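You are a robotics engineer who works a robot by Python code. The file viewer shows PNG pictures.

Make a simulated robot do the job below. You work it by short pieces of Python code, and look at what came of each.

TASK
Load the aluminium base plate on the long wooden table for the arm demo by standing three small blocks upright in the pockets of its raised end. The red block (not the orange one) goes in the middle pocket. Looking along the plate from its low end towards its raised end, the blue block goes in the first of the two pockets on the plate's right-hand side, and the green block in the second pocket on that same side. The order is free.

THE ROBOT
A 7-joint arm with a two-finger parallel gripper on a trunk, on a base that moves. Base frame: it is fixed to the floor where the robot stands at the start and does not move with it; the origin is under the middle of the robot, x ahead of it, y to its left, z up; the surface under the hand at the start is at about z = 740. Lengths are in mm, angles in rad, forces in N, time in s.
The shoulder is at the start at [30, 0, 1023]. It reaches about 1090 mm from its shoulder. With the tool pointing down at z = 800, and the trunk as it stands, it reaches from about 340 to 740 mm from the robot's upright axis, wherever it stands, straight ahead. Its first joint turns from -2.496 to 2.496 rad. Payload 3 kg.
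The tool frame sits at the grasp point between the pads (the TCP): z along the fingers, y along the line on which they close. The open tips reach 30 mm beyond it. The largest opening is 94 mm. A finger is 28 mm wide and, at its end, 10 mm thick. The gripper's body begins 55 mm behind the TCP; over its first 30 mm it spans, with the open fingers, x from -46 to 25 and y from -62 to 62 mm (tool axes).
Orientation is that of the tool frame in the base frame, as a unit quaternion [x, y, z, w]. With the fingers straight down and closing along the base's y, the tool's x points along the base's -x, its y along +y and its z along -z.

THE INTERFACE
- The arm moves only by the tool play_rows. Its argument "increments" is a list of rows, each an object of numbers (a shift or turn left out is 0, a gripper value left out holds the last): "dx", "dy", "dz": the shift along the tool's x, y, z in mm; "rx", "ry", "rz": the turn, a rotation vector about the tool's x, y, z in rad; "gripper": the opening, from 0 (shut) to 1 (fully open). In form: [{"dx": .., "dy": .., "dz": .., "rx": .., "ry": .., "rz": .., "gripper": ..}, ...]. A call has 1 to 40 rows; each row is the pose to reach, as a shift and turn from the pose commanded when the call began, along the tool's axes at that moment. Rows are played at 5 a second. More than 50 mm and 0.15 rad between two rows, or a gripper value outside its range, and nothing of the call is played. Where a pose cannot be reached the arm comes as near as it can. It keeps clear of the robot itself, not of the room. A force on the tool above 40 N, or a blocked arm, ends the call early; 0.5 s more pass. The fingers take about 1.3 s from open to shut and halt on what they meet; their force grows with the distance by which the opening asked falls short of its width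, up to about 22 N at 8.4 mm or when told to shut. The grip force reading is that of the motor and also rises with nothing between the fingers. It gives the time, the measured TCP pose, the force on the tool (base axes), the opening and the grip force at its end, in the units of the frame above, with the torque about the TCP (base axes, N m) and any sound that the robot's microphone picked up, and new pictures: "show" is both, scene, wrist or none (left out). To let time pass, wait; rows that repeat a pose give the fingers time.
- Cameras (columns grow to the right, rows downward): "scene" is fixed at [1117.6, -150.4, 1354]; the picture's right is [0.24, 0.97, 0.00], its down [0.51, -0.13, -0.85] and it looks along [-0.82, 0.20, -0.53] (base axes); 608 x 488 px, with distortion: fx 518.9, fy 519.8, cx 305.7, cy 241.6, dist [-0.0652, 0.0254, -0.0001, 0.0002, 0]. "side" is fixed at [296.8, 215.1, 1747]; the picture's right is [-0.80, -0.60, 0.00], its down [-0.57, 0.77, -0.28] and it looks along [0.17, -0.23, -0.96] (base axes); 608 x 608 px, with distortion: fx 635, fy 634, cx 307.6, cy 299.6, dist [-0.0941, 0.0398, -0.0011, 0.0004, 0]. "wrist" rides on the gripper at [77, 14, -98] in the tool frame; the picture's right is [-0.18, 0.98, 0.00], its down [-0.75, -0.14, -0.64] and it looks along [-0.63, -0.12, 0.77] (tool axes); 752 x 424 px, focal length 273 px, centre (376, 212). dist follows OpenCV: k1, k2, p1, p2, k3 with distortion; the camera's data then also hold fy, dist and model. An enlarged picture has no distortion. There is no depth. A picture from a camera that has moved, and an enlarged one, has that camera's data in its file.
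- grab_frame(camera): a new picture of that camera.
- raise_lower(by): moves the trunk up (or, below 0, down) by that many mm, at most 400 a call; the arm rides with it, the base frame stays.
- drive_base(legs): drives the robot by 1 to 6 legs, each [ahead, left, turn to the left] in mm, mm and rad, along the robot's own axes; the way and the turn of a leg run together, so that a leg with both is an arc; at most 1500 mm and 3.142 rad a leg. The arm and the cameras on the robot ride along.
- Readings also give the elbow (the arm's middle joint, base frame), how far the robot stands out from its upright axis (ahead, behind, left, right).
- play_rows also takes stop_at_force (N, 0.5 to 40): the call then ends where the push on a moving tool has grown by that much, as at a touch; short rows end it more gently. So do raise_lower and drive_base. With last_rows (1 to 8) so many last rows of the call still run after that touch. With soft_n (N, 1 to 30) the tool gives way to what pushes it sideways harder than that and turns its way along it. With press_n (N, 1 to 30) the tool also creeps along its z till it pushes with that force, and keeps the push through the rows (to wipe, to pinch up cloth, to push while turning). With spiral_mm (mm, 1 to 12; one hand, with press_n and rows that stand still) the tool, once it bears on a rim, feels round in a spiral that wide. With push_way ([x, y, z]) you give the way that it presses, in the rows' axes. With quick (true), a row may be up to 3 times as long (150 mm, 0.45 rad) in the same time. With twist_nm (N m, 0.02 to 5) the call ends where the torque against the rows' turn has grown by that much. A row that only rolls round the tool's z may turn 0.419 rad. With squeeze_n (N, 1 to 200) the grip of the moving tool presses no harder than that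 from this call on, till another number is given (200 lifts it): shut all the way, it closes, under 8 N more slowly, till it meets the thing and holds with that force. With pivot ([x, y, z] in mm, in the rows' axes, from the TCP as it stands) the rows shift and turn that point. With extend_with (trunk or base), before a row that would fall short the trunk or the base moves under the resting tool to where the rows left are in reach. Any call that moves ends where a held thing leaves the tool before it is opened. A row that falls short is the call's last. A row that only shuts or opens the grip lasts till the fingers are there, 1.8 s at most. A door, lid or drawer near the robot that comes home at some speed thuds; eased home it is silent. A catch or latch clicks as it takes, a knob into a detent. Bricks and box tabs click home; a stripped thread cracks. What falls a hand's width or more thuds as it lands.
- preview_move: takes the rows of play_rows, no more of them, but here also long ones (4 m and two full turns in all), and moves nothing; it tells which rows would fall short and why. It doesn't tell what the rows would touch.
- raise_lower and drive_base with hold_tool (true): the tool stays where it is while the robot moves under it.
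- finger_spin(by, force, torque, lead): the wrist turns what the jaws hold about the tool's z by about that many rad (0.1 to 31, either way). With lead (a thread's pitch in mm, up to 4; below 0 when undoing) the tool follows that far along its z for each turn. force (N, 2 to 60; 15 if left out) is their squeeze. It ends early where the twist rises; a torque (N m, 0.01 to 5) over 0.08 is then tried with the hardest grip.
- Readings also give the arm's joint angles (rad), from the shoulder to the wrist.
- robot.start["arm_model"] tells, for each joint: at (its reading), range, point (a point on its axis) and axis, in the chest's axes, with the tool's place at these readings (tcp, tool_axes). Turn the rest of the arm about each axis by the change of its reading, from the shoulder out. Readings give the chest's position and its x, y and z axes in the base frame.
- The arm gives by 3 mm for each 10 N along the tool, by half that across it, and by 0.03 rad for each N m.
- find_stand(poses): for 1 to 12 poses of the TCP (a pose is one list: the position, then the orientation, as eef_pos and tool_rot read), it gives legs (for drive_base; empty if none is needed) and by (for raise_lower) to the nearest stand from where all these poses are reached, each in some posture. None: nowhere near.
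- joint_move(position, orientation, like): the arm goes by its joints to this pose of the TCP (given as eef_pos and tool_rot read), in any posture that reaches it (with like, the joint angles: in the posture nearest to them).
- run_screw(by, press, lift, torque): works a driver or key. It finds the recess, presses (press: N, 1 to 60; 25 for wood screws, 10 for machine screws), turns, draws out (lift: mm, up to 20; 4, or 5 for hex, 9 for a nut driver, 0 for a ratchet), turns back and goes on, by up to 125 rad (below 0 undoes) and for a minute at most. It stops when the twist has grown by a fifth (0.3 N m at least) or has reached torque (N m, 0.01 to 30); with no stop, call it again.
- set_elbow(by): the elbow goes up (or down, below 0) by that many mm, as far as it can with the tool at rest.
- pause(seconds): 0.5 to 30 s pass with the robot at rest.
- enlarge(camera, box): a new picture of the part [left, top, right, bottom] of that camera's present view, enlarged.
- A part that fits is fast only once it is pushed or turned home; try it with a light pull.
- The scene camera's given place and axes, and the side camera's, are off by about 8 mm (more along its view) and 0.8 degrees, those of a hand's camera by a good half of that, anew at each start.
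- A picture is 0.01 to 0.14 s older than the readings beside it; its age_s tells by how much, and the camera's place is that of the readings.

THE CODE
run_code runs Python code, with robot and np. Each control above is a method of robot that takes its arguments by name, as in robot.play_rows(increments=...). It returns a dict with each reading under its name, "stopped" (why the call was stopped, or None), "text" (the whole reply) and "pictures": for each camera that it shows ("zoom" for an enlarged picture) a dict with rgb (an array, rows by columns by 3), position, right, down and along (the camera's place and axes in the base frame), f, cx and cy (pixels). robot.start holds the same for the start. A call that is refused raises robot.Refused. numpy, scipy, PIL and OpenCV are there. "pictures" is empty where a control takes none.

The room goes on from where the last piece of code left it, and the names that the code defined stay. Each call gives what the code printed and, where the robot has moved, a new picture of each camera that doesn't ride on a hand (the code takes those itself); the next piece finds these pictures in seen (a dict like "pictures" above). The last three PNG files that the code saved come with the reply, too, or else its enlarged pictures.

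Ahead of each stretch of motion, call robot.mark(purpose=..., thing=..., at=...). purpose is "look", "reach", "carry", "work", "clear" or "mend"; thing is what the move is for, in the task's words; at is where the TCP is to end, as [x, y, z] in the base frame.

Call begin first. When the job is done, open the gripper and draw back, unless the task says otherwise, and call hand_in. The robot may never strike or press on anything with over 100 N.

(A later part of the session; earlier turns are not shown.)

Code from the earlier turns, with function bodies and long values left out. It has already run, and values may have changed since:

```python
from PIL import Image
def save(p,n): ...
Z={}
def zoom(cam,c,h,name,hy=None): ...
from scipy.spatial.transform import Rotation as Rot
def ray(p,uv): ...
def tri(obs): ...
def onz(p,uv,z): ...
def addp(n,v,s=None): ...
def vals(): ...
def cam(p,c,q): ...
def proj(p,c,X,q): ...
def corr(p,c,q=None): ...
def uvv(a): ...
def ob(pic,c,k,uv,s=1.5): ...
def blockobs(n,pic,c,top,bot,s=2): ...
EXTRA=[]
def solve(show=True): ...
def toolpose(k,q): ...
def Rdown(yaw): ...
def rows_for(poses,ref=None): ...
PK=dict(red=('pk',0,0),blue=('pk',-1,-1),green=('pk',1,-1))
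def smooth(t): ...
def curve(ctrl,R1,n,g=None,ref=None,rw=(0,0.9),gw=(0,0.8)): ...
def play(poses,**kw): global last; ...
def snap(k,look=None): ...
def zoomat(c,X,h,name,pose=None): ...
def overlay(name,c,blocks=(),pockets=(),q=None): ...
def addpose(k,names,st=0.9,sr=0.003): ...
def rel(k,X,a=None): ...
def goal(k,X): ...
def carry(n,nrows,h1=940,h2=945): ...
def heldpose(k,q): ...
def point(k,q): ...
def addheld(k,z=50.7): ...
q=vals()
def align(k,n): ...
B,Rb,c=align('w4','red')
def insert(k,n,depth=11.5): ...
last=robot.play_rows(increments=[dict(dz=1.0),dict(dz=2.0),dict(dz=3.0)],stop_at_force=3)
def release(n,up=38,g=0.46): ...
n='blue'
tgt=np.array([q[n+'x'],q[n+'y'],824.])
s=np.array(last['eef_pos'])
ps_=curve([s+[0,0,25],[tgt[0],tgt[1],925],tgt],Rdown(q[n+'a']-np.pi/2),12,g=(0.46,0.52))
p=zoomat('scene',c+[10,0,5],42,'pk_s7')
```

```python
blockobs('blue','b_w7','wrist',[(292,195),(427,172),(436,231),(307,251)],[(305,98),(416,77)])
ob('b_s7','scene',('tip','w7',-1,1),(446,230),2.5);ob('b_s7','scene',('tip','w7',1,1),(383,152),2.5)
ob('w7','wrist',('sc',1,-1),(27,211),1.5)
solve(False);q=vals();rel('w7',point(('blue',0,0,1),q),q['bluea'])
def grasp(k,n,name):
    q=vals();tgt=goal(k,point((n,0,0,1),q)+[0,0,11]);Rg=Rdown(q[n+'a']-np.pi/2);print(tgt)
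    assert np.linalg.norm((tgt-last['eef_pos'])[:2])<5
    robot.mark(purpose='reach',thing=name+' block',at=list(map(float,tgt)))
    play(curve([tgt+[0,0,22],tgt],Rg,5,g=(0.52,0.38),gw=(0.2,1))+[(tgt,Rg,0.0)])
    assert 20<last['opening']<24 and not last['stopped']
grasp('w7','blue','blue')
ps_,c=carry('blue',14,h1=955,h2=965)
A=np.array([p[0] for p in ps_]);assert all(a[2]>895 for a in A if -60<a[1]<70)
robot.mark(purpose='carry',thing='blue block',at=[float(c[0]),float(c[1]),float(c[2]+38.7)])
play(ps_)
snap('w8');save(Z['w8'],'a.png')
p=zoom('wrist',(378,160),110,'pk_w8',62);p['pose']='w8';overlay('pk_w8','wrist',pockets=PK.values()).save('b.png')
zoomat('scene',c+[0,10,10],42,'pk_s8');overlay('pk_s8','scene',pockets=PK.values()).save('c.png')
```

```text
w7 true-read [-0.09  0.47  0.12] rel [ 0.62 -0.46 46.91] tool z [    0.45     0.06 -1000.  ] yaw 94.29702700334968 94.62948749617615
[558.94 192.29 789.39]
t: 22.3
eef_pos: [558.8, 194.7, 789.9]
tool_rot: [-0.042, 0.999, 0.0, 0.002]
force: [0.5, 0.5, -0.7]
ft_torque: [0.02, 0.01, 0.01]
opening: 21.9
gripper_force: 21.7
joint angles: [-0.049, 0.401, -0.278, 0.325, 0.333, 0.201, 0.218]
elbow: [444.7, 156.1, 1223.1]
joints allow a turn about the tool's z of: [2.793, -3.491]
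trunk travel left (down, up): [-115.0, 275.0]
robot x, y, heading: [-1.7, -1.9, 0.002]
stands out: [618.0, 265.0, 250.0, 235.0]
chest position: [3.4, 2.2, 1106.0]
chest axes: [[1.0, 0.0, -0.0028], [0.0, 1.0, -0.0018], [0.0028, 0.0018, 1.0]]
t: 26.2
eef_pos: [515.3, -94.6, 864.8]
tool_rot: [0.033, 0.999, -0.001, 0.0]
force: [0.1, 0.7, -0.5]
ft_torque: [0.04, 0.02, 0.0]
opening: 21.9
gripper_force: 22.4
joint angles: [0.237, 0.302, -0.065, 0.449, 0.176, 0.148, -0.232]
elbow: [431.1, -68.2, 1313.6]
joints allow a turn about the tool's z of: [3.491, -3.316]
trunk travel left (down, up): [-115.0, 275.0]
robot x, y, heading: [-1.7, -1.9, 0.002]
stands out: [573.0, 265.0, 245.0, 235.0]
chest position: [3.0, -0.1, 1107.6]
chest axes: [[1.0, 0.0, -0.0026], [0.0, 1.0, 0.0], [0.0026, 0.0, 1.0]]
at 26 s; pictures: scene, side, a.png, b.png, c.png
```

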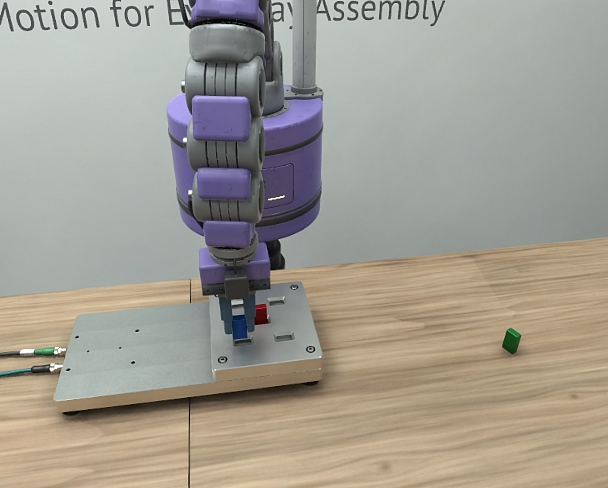

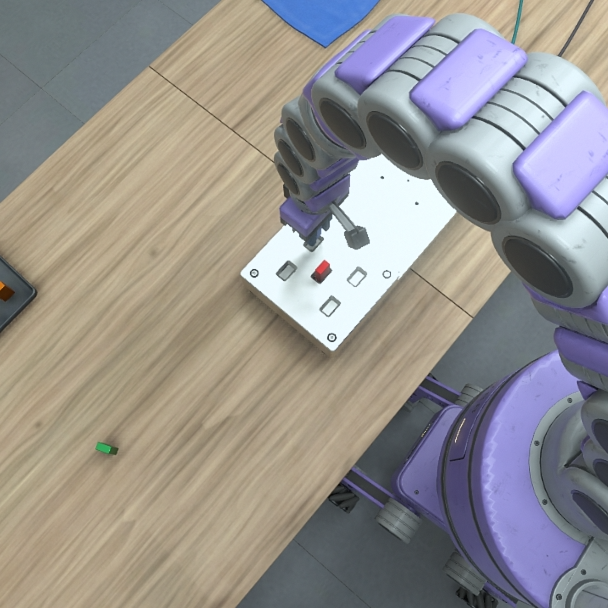

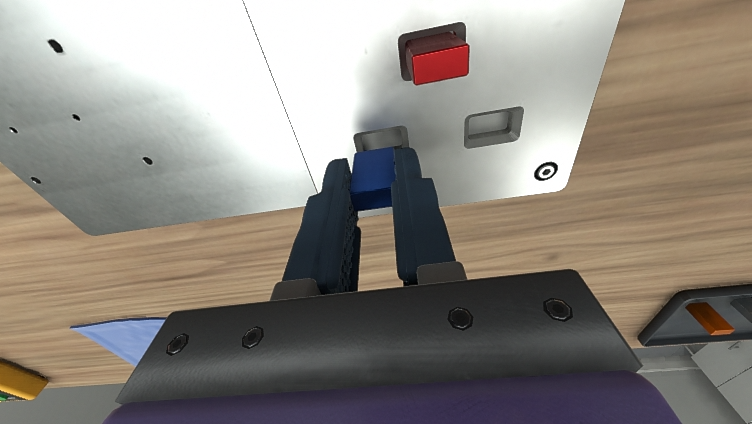

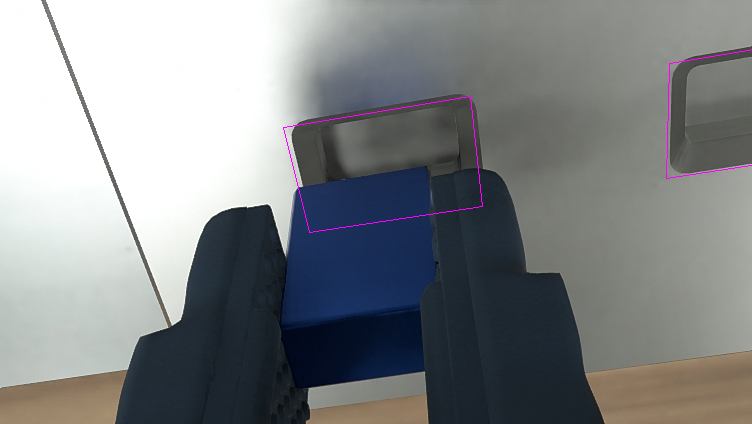

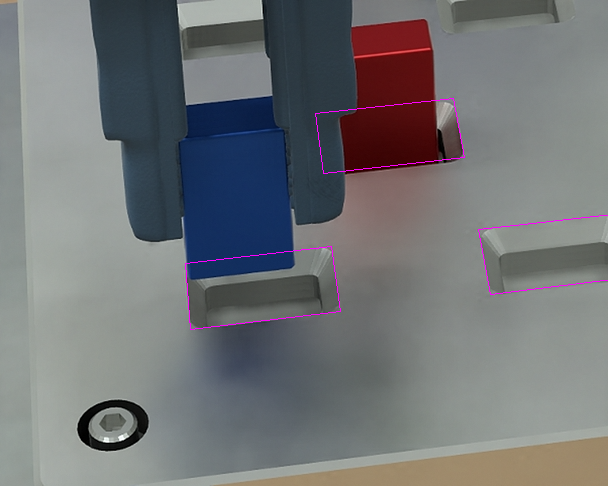

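```python
addheld('w8')
for k,uv in {(-1,1,0):(297,188),(1,1,0):(428,166),(-1,1,1):(280,329)}.items(): ob('pk_w8','wrist',('held','w8')+k,uv,2)
for k,uv in {(-1,-1,0):(190,279),(1,-1,0):(295,268),(-1,-1,1):(181,140),(1,-1,1):(285,129)}.items(): ob('pk_s8','scene',('held','w8')+k,uv,1.5)
ob('pk_w8','wrist',('rim',-1,-1,-1,1),(289,123),2);ob('pk_w8','wrist',('rim',-1,-1,1,1),(474,92),2)
ob('pk_w8','wrist',('rim',1,-1,-1,1),(672,60),2);ob('pk_w8','wrist',('rim',1,-1,-1,-1),(670,175),2)
ob('w8','wrist',('sc',1,-1),(545.5,171),.7)
solve();q=vals();B,Rb,c=align('w8','blue')
```

```text
cost 120.56052920174164 415
scene_t0=2.238±1.7; scene_r0=-0.005541±0.0023; scene_t1=-10.66±1.9; scene_r1=0.00727±0.0021; scene_t2=-8.801±1.1; scene_r2=-0.004279±0.0011; side_t0=1.216±2.6; side_r0=0.001977±0.0024; side_t1=3.315±2.4; side_r1=0.0008265±0.0026; side_t2=-2.946±1.6; side_r2=0.002212±0.0017; wrist_t0=-0.4768±0.32; wrist_r0=0.004337±0.0022; wrist_t1=-3.529±0.46; wrist_r1=0.003119±0.0019; wrist_t2=6.573±0.52; wrist_r2=-0.002349±0.0016; px=469.7±0.47; py=-56.41±0.36; pz=804.4±0.62; pyaw=1.5±0.002; pa=32.29±0.11; pb=45.11±0.13; sa=67.28±0.16; sb=79.69±0.19; L=22.35±0.077; W=11.31±0.077; H=39.37±0.15; tz=738.8±0.65; redx=599±0.52; redy=105.8±0.51; reda=2.267±0.0077; bluex=558.8±0.57; bluey=193±0.58; bluea=1.652±0.0053; greenx=574.3±0.78; greeny=357.6±0.8; greena=0.3332±0.0069; su=1.332±0.16; sv=-0.8733±0.18; sz=0.0005734±0.27; fw=13.79±0.14; fd=0.9741±0.15; fz=30.75±0.49; red2x=544.1±0.53; red2y=153.4±0.53; red2a=2.249±0.0059; ra=15.96±0.13; rb=10.33±0.15; hw4t0=1.542±0.34; hw4t1=-0.3984±0.18; hw4t2=50.3±0.49; hw4r0=0.001474±0.0043; hw4r1=0.001217±0.0078; hw4r2=0.003171±0.01; hw8t0=1.458±0.37; hw8t1=-0.563±0.18; hw8t2=50.23±0.51; hw8r0=0.001391±0.0042; hw8r1=0.01356±0.0076; hw8r2=-1.965e-05±0.01
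w4 ('pk', -1, 1) [0.34 2.08]
bottom-pocket u,v,z -3.9697358694901417 -1.6827179455551744 11.315438577886994 axis [ -13.09   -3.69 -999.91] yaw err deg 0.2534184188082534
w8 true-read [-0.05 -0.67  1.11] rel [ 3.13  3.45 61.53] tool z [   0.53   -3.21 -999.99] yaw 86.17587468600118 None
at 26 s; pictures: none, as the robot has not moved
```

```python
def insert(k,n):
    q=vals();B,Rb=heldpose(k,q);c=point(PK[n],q);T,R=toolpose(k,q)
    dR=Rot.from_rotvec(0.7*Rot.from_matrix(Rdown(q['pyaw']-np.pi/2)@Rb.T).as_rotvec()).as_matrix()
    R0=Rot.from_quat(last['tool_rot']).as_matrix()
    top=c+dR@(T-B)-(T-np.array(last['eef_pos']));h=(B-c)[2];s=np.array(last['eef_pos'])
    zs=[h-1.5,h-4.5]+list(np.linspace(h-4.5,-7,5)[1:])+[-9.2,-10.8,-12,-13,-14,-15]
    poses=[]
    for i,z in enumerate(zs):
        f=min(1,(i+1)/2);p=s+(top-s)*f;p[2]=top[2]+z
        poses.append((p,Rot.from_rotvec(Rot.from_matrix(dR).as_rotvec()*f).as_matrix()@R0,None))
    robot.mark(purpose='carry',thing=n+' block',at=[float(top[0]),float(top[1]),float(top[2]-11.7)])
    print('TCP with bottom at rim',top)
    play(poses,stop_at_force=4);print('depth',top[2]-last['eef_pos'][2])
insert('w8','blue')
snap('w9')
p=zoom('wrist',(378,160),110,'pk_w9',62);p['pose']='w9';save(p,'b.png')
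save(zoomat('scene',c+[0,10,10],42,'pk_s9'),'c.png')
```

```text
TCP with bottom at rim [513.44 -90.65 853.5 ]
t: 28.7
eef_pos: [511.6, -90.1, 844.9]
tool_rot: [0.036, 0.999, 0.001, 0.003]
force: [0.5, -0.4, 1.4]
ft_torque: [-0.07, -0.01, 0.0]
opening: 21.9
gripper_force: 21.9
joint angles: [0.227, 0.316, -0.056, 0.452, 0.18, 0.127, -0.232]
elbow: [436.5, -69.1, 1295.5]
joints allow a turn about the tool's z of: [3.491, -3.316]
trunk travel left (down, up): [-115.0, 275.0]
robot x, y, heading: [-1.7, -1.9, 0.002]
stands out: [569.0, 265.0, 245.0, 235.0]
chest position: [2.8, -0.2, 1107.6]
chest axes: [[1.0, 0.0, -0.0025], [0.0, 1.0, 0.0001], [0.0025, -0.0001, 1.0]]
stopped in row 10: the force on the tool changed by as much as was asked; the commanded pose now lies on the row's line, as far along as the tool got
depth 8.597337864568885
at 29 s; pictures: scene, side, b.png, c.png
```

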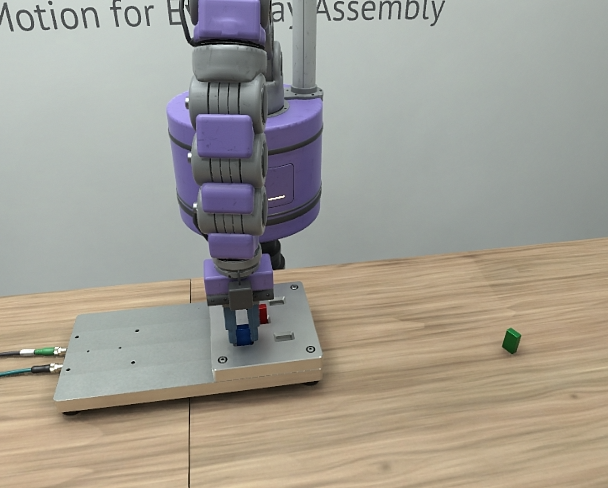

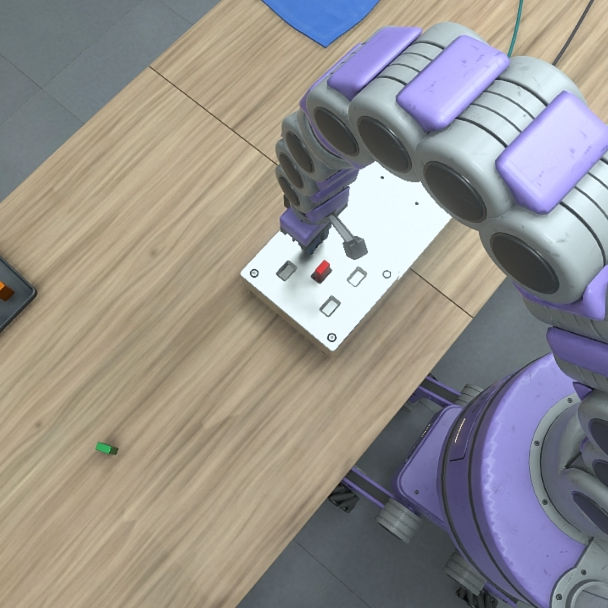

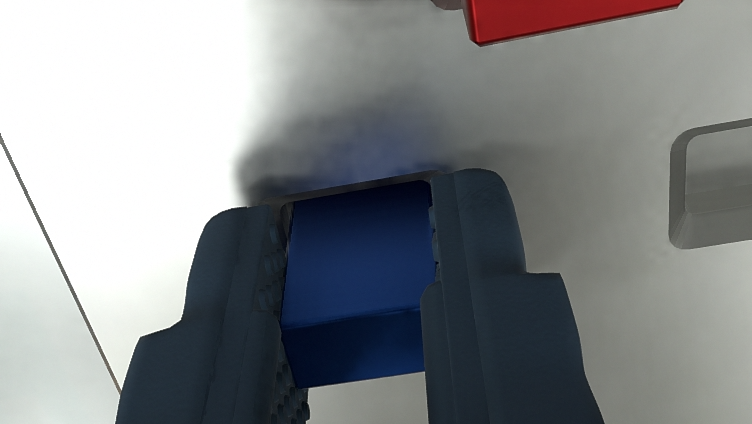

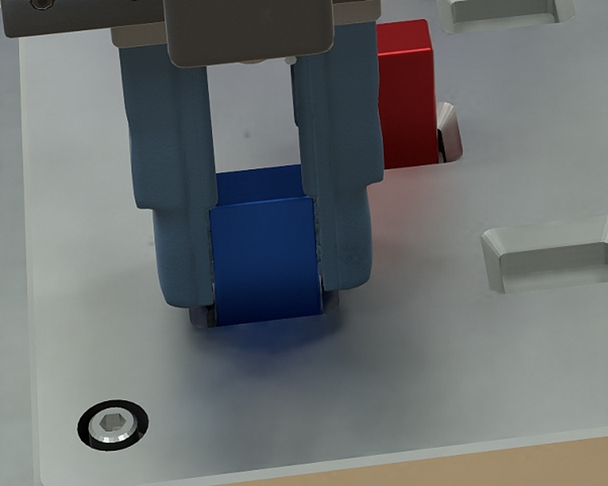

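```python
addheld('w9')
ob('pk_w9','wrist',('held','w9',-1,1,1),(280,329),2)
for k,uv in {(-1,-1,1):(210,208),(1,-1,1):(314,197)}.items(): ob('pk_s9','scene',('held','w9')+k,uv,1.5)
ob('pk_w9','wrist',('rim',1,-1,-1,1),(671,132),2);ob('pk_w9','wrist',('rim',1,-1,-1,-1),(669,251),2)
EXTRA.append(lambda q:[(q[f'hw9t{i}']-q[f'hw8t{i}'])/.2 for i in range(3)]+[(q[f'hw9r{i}']-q[f'hw8r{i}'])/.003 for i in range(3)])
solve(False);q=vals();B,Rb,c=align('w9','blue')
def top_h(pic,uv,n):
    o,d=ray(corr(Z[pic],'scene'),uv);c=point(PK[n],q);u,v=uvv(q['pyaw']);t=((c-q['W']/2*v-o)@v)/(d@v);X=o+t*d-c;return X@u,X[2]
print(top_h('pk_s7',(903-608,152.5),'red'),top_h('pk_s9',(262,202.5),'blue'))
print('red top',tri([(corr(Z['pk_s7'],'scene'),(901-608,137.5)),(corr(Z['w8'],'wrist'),(441,65))])[0]-point(PK['red'],q))
print('blue top',point(('held','w9',0,0,1),q)-c)
```

```text
bottom-pocket u,v,z 1.0344887090392274 1.3296964008803704 -10.88370010479673 axis [ -12.4    -2.82 -999.92] yaw err deg -0.03328900676445533
w9 true-read [ 0.26 -0.65 -0.78] rel [-0.43 -1.06 39.6 ] tool z [   6.01    0.96 -999.98] yaw 85.8489172117619 None
(np.float64(-1.096753950316449), np.float64(28.967321137257272)) (np.float64(1.2368344752105342), np.float64(29.120276771710337))
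red top [-0.15 -1.03 28.67]
blue top [-0.76  1.24 28.47]
at 29 s; pictures: none, as the robot has not moved
```

```python
release('blue')
n='green';tgt=np.array([q[n+'x'],q[n+'y'],824.]);s=np.array(last['eef_pos'])
robot.mark(purpose='reach',thing='green block',at=[float(tgt[0]),float(tgt[1]),790])
ps_=curve([s+[0,0,30],[tgt[0],tgt[1],935],tgt],Rdown(q[n+'a']-np.pi/2),17,g=(0.46,0.52))
assert all(p[0][2]>878 for p in ps_ if p[0][1]<90)
play(ps_)
snap('w10');save(Z['w10'],'a.png')
p=zoom('wrist',(378,160),110,'g_w10',62);p['pose']='w10';overlay('g_w10','wrist',['green']).save('b.png')
zoomat('scene',[tgt[0],tgt[1],785],42,'g_s10');p=zoomat('scene',c+[0,25,10],42,'pk_s10')
Image.fromarray(np.hstack([np.array(overlay('g_s10','scene',['green'])),p['rgb']])).save('c.png')
```

```text
t: 30.6
eef_pos: [510.6, -90.2, 881.4]
tool_rot: [0.037, 0.999, 0.001, 0.003]
force: [-0.3, -0.6, -0.1]
ft_torque: [-0.01, 0.02, 0.02]
opening: 43.0
gripper_force: 0.1
joint angles: [0.227, 0.286, -0.058, 0.457, 0.178, 0.15, -0.227]
elbow: [425.2, -66.6, 1326.4]
joints allow a turn about the tool's z of: [3.491, -3.316]
trunk travel left (down, up): [-115.0, 275.0]
robot x, y, heading: [-1.7, -1.9, 0.002]
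stands out: [568.0, 265.0, 245.0, 235.0]
chest position: [2.9, -0.1, 1107.6]
chest axes: [[1.0, 0.0, -0.0026], [0.0, 1.0, 0.0001], [0.0026, -0.0001, 1.0]]
t: 35.1
eef_pos: [574.0, 357.3, 824.5]
tool_rot: [0.579, 0.816, -0.001, 0.0]
force: [0.5, -0.4, -1.1]
ft_torque: [-0.01, -0.01, -0.02]
opening: 48.8
gripper_force: 0.0
joint angles: [-0.101, 0.476, -0.344, 0.148, 0.099, 0.363, 1.974]
elbow: [436.2, 231.5, 1198.4]
joints allow a turn about the tool's z of: [1.222, -5.061]
trunk travel left (down, up): [-115.0, 275.0]
robot x, y, heading: [-1.7, -1.9, 0.002]
stands out: [643.0, 265.0, 461.0, 235.0]
chest position: [2.8, 1.6, 1106.7]
chest axes: [[1.0, 0.0, -0.0028], [0.0, 1.0, -0.0027], [0.0028, 0.0027, 1.0]]
at 35 s; pictures: scene, side, a.png, b.png, c.png
```

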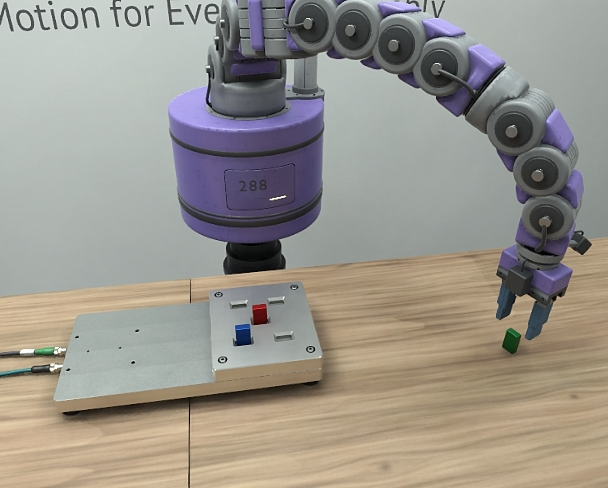

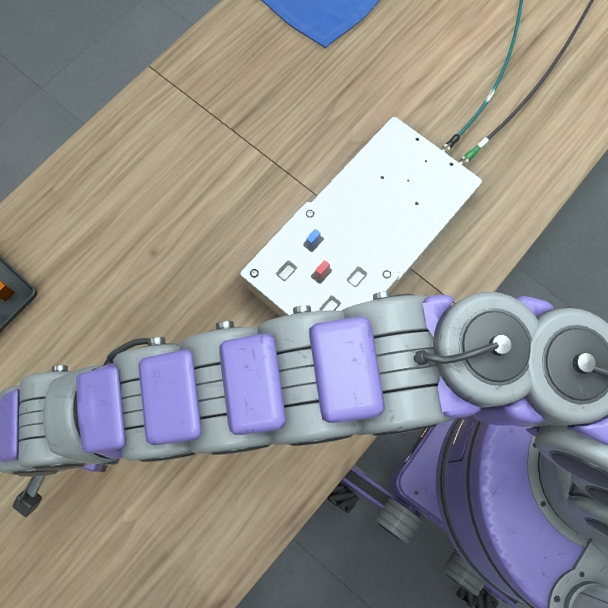

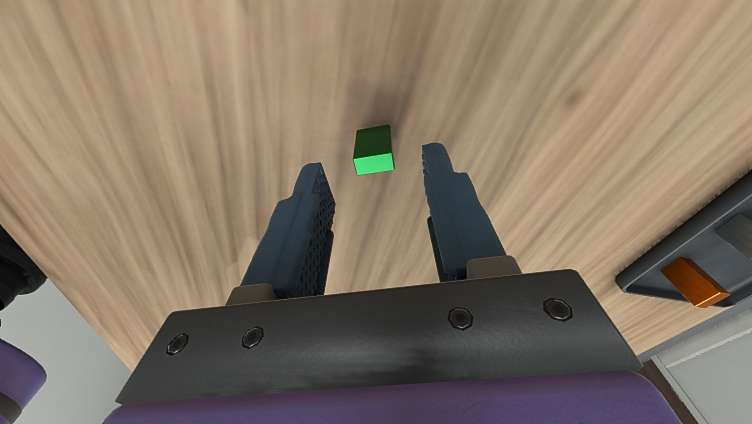

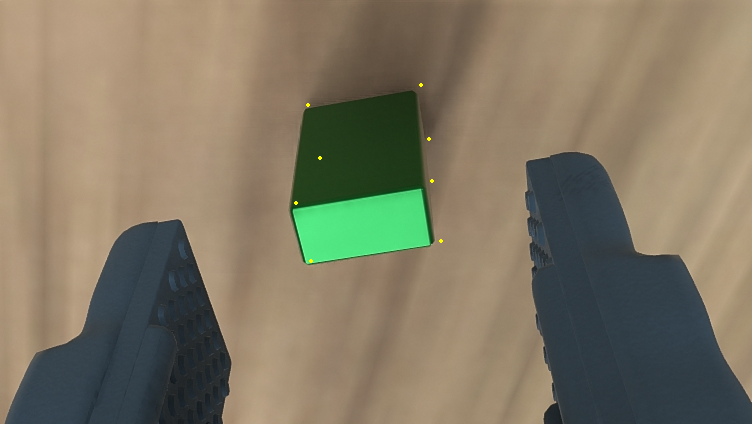

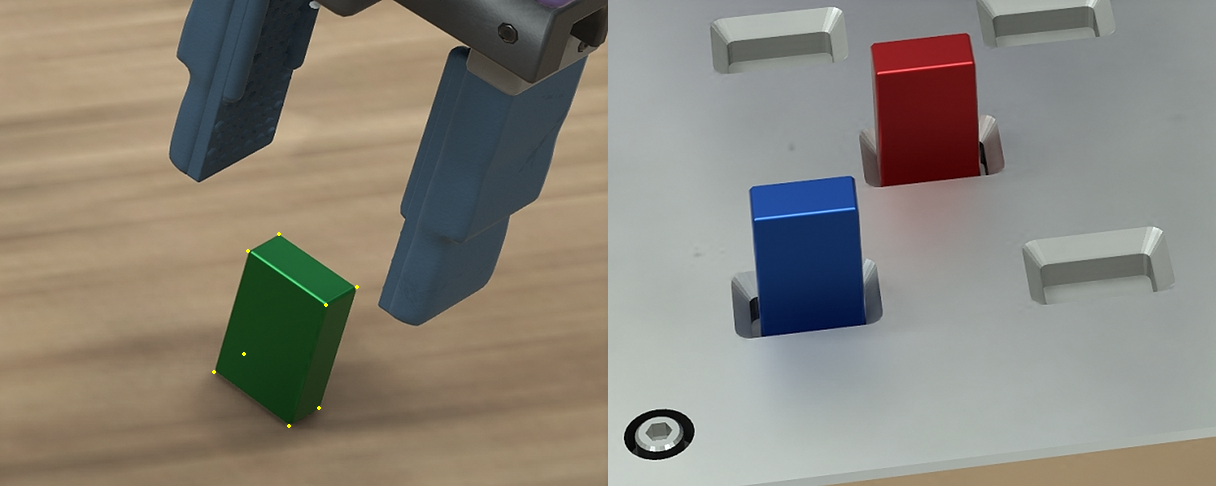

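```python
blockobs('green','g_w10','wrist',[(290,208),(425,187),(434,245),(305,265)],[(304,110),(416,90)])
for k,uv in {(-1,-1):(199,182),(1,-1):(273,141),(-1,1):(378,307)}.items(): ob('g_s10','scene',('tip','w10')+k,uv,2.5)
solve(False);q=vals();rel('w10',point(('green',0,0,1),q),q['greena'])
grasp('w10','green','green')
ps_,c=carry('green',18,h1=945,h2=965)
A=np.array([p[0] for p in ps_]);assert all(a[2]>885 for a in A if 0<a[1]<80)
robot.mark(purpose='carry',thing='green block',at=[float(c[0]),float(c[1]),float(c[2]+39.5)])
play(ps_)
snap('w11');save(Z['w11'],'a.png')
p=zoom('wrist',(378,160),110,'pk_w11',62);p['pose']='w11';overlay('pk_w11','wrist',pockets=[PK['green']]).save('b.png')
zoomat('scene',c+[0,-10,10],42,'pk_s11');overlay('pk_s11','scene',pockets=[PK['green']]).save('c.png')
```

```text
w10 true-read [0.59 0.77 0.25] rel [-0.69 -0.84 46.45] tool z [   -1.64    -1.11 -1000.  ] yaw 19.319693817857196 19.094818161151302
[573.36 356.32 789.05]
t: 36.8
eef_pos: [575.1, 356.4, 789.6]
tool_rot: [0.582, 0.813, 0.003, -0.001]
force: [0.0, -0.1, -0.5]
ft_torque: [0.0, 0.01, 0.0]
opening: 21.7
gripper_force: 21.4
joint angles: [-0.119, 0.501, -0.326, 0.145, 0.051, 0.346, 1.984]
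elbow: [442.4, 231.4, 1172.7]
joints allow a turn about the tool's z of: [1.222, -5.061]
trunk travel left (down, up): [-115.0, 275.0]
robot x, y, heading: [-1.7, -1.9, 0.002]
stands out: [643.0, 265.0, 458.0, 235.0]
chest position: [2.9, 1.7, 1106.7]
chest axes: [[1.0, 0.0, -0.0029], [0.0, 1.0, -0.0028], [0.0029, 0.0028, 1.0]]
t: 41.3
eef_pos: [517.1, -25.9, 867.3]
tool_rot: [0.033, 0.999, -0.001, 0.002]
force: [0.3, 0.2, 0.4]
ft_torque: [0.03, -0.06, -0.01]
opening: 21.7
gripper_force: 21.9
joint angles: [0.148, 0.293, -0.134, 0.456, 0.398, 0.148, -0.234]
elbow: [431.0, 2.0, 1314.3]
joints allow a turn about the tool's z of: [3.491, -3.491]
trunk travel left (down, up): [-115.0, 275.0]
robot x, y, heading: [-1.7, -1.9, 0.002]
stands out: [575.0, 265.0, 246.0, 235.0]
chest position: [2.3, 1.2, 1106.8]
chest axes: [[1.0, 0.0, -0.0026], [0.0, 1.0, -0.0005], [0.0026, 0.0005, 1.0]]
at 41 s; pictures: scene, side, a.png, b.png, c.png
```

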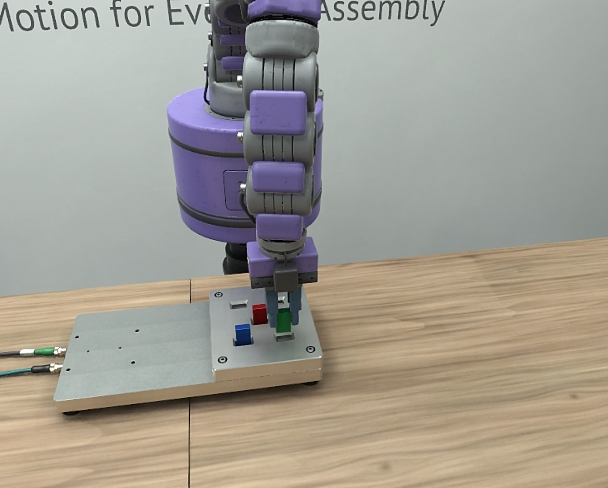

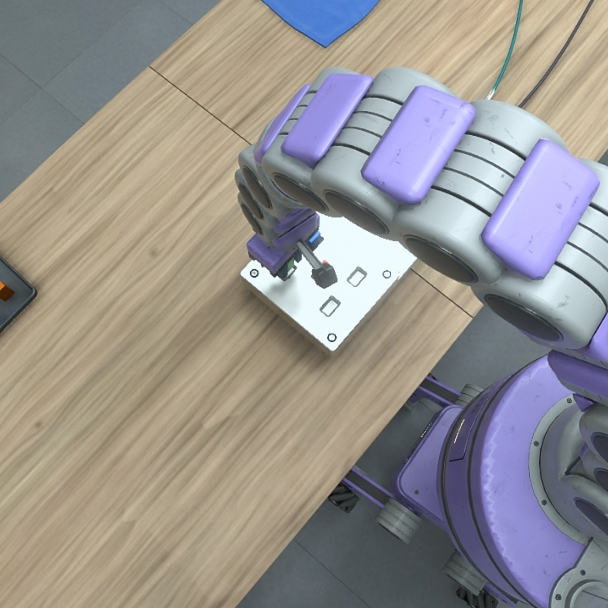

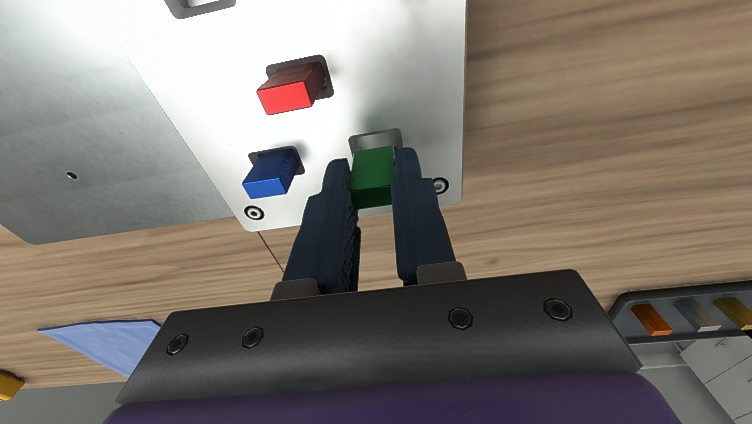

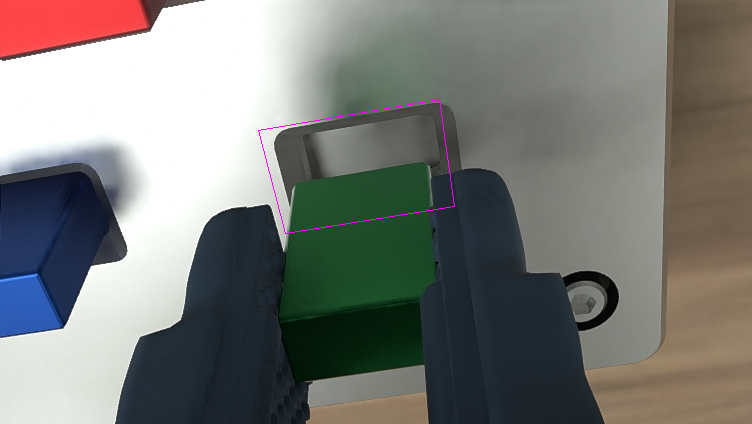

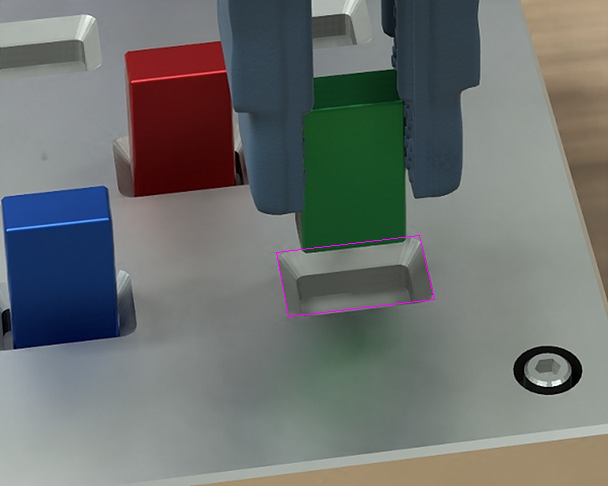

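```python
addheld('w11')
for k,uv in {(-1,1,0):(294,184),(1,1,0):(428,161),(-1,1,1):(278,322)}.items(): ob('pk_w11','wrist',('held','w11')+k,uv,2)
for k,uv in {(-1,-1,0):(303,253),(1,-1,0):(407,242),(-1,-1,1):(301,112),(1,-1,1):(405,101)}.items(): ob('pk_s11','scene',('held','w11')+k,uv,1.5)
ob('pk_w11','wrist',('rim',1,-1,-1,1),(271,130),2);ob('pk_w11','wrist',('rim',1,-1,1,1),(454,100),2)
ob('pk_w11','wrist',('sc',1,-1),(585,301),2);ob('w11','wrist',('sc',-1,-1),(254,212.5),.7)
solve(False);q=vals();B,Rb,c=align('w11','green')
assert np.linalg.norm((B-c)[:2])<4 and 8<(B-c)[2]<15
insert('w11','green')
snap('w12')
p=zoom('wrist',(378,160),110,'pk_w12',62);p['pose']='w12';save(p,'b.png')
save(zoomat('scene',c+[0,-10,10],42,'pk_s12'),'c.png')
```

```text
bottom-pocket u,v,z -0.6532494303668761 0.4684262456397156 12.847432781053271 axis [   1.43   -6.32 -999.98] yaw err deg 0.24732138868774
w11 true-read [-0.39 -1.84  0.  ] rel [-0.06  0.74 62.97] tool z [   3.28   -5.36 -999.98] yaw 86.13706038889575 None
TCP with bottom at rim [517.66 -25.5  854.45]
t: 43.9
eef_pos: [517.1, -26.4, 844.5]
tool_rot: [0.033, 0.999, 0.0, 0.002]
force: [0.9, -0.9, 1.3]
ft_torque: [0.03, -0.03, 0.02]
opening: 21.7
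gripper_force: 22.6
joint angles: [0.148, 0.314, -0.131, 0.45, 0.394, 0.134, -0.234]
elbow: [437.9, -3.8, 1293.0]
joints allow a turn about the tool's z of: [3.491, -3.491]
trunk travel left (down, up): [-114.0, 276.0]
robot x, y, heading: [-1.7, -1.9, 0.002]
stands out: [576.0, 265.0, 246.0, 235.0]
chest position: [2.2, 1.2, 1106.8]
chest axes: [[1.0, 0.0, -0.0025], [0.0, 1.0, -0.0005], [0.0025, 0.0005, 1.0]]
stopped in row 10: the force on the tool changed by as much as was asked; the commanded pose now lies on the row's line, as far along as the tool got
depth 9.952838352136155
at 44 s; pictures: scene, side, b.png, c.png
```

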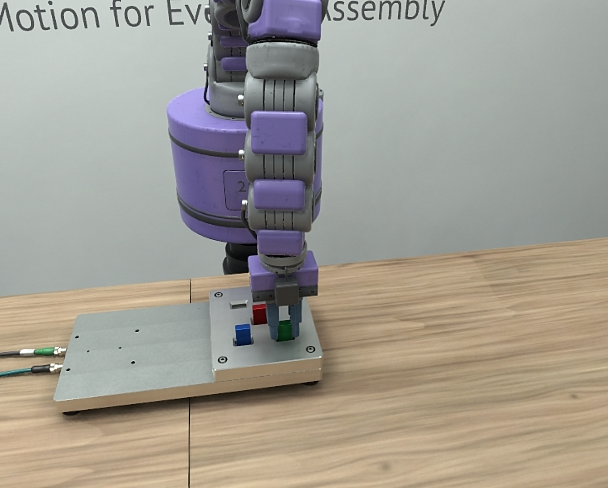

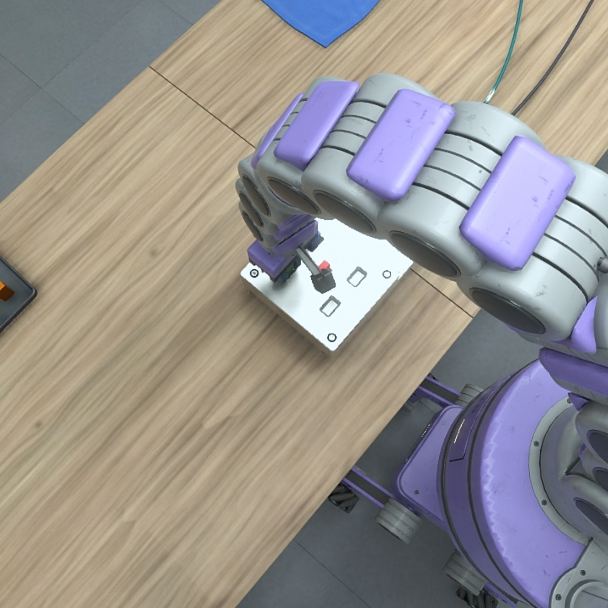

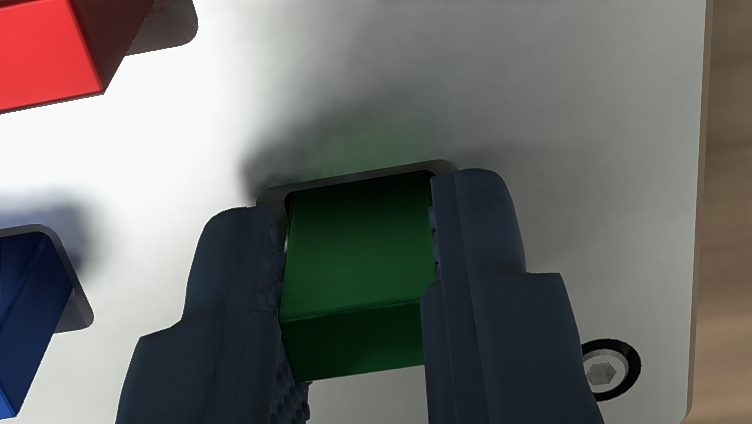

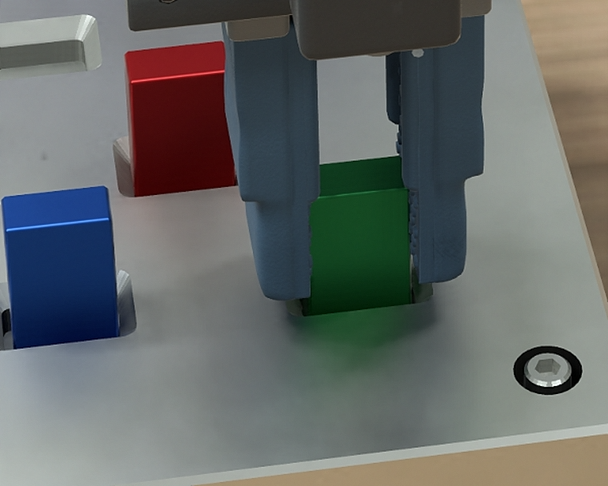

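```python
hh=top_h('pk_s12',(360,193),'green');print(hh);assert 27.5<hh[1]<30.5
s=np.array(last['eef_pos']);R=Rot.from_quat(last['tool_rot']).as_matrix();t=s+[0,0,160]
robot.mark(purpose='clear',thing='green block',at=list(map(float,t)))
play([(s,R,0.45)]+curve([t],R,9,g=(0.45,1),gw=(0.45,1)))
snap('w13')
save(zoomat('scene',[495,-58,812],60,'fin_s'),'a.png')
save(zoomat('wrist',[490,-58,815],110,'fin_w','w13'),'b.png')
for n in PK: print(n,proj(Z['fin_s'],'scene',point(PK[n],q)+[0,0,29],q))
```

```text
(np.float64(0.6786285787256818), np.float64(28.5847263567033))
t: 46.6
eef_pos: [517.9, -26.9, 1005.0]
tool_rot: [0.032, 0.999, -0.001, 0.0]
force: [0.2, -0.1, -0.2]
ft_torque: [0.0, 0.01, -0.01]
opening: 93.9
gripper_force: 0.2
joint angles: [0.171, 0.197, -0.155, 0.443, 0.367, 0.262, -0.19]
elbow: [375.0, 10.8, 1415.2]
joints allow a turn about the tool's z of: [3.316, -3.491]
trunk travel left (down, up): [-114.0, 276.0]
robot x, y, heading: [-1.7, -1.9, 0.002]
stands out: [578.0, 265.0, 246.0, 235.0]
chest position: [1.9, 1.3, 1106.8]
chest axes: [[1.0, 0.0, -0.0023], [0.0, 1.0, -0.0005], [0.0023, 0.0005, 1.0]]
red [[294.84 141.28]]
blue [[203.89 245.83]]
green [[414.5  222.23]]
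at 47 s; pictures: scene, side, a.png, b.png
```

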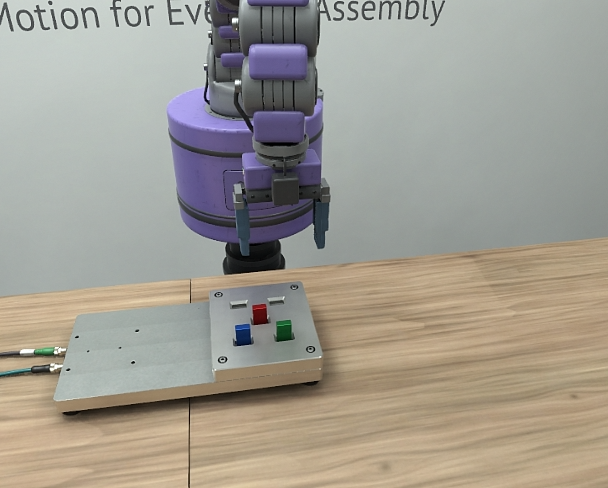

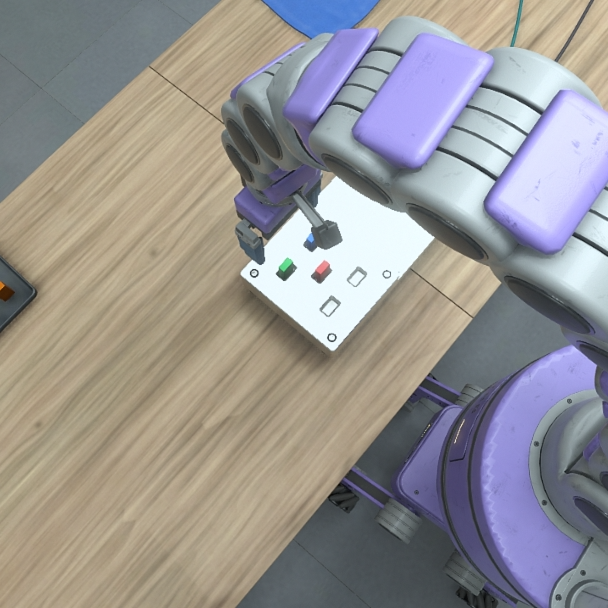

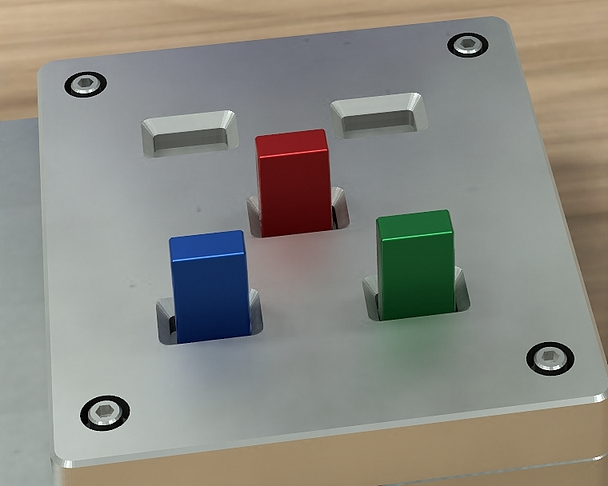

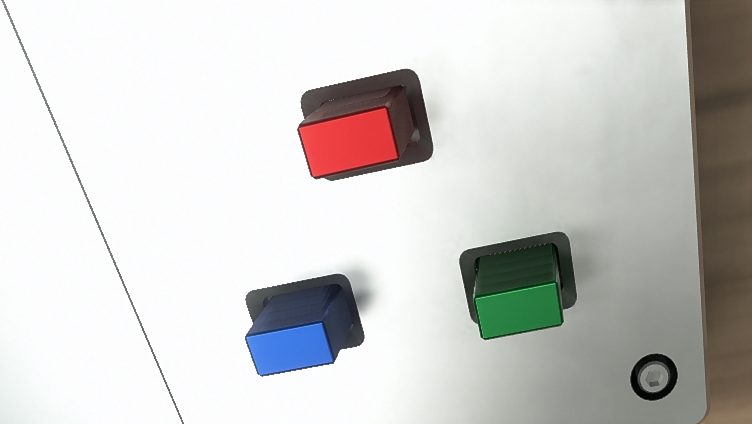

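Request:
hand_in()

```text
Handed in.
```

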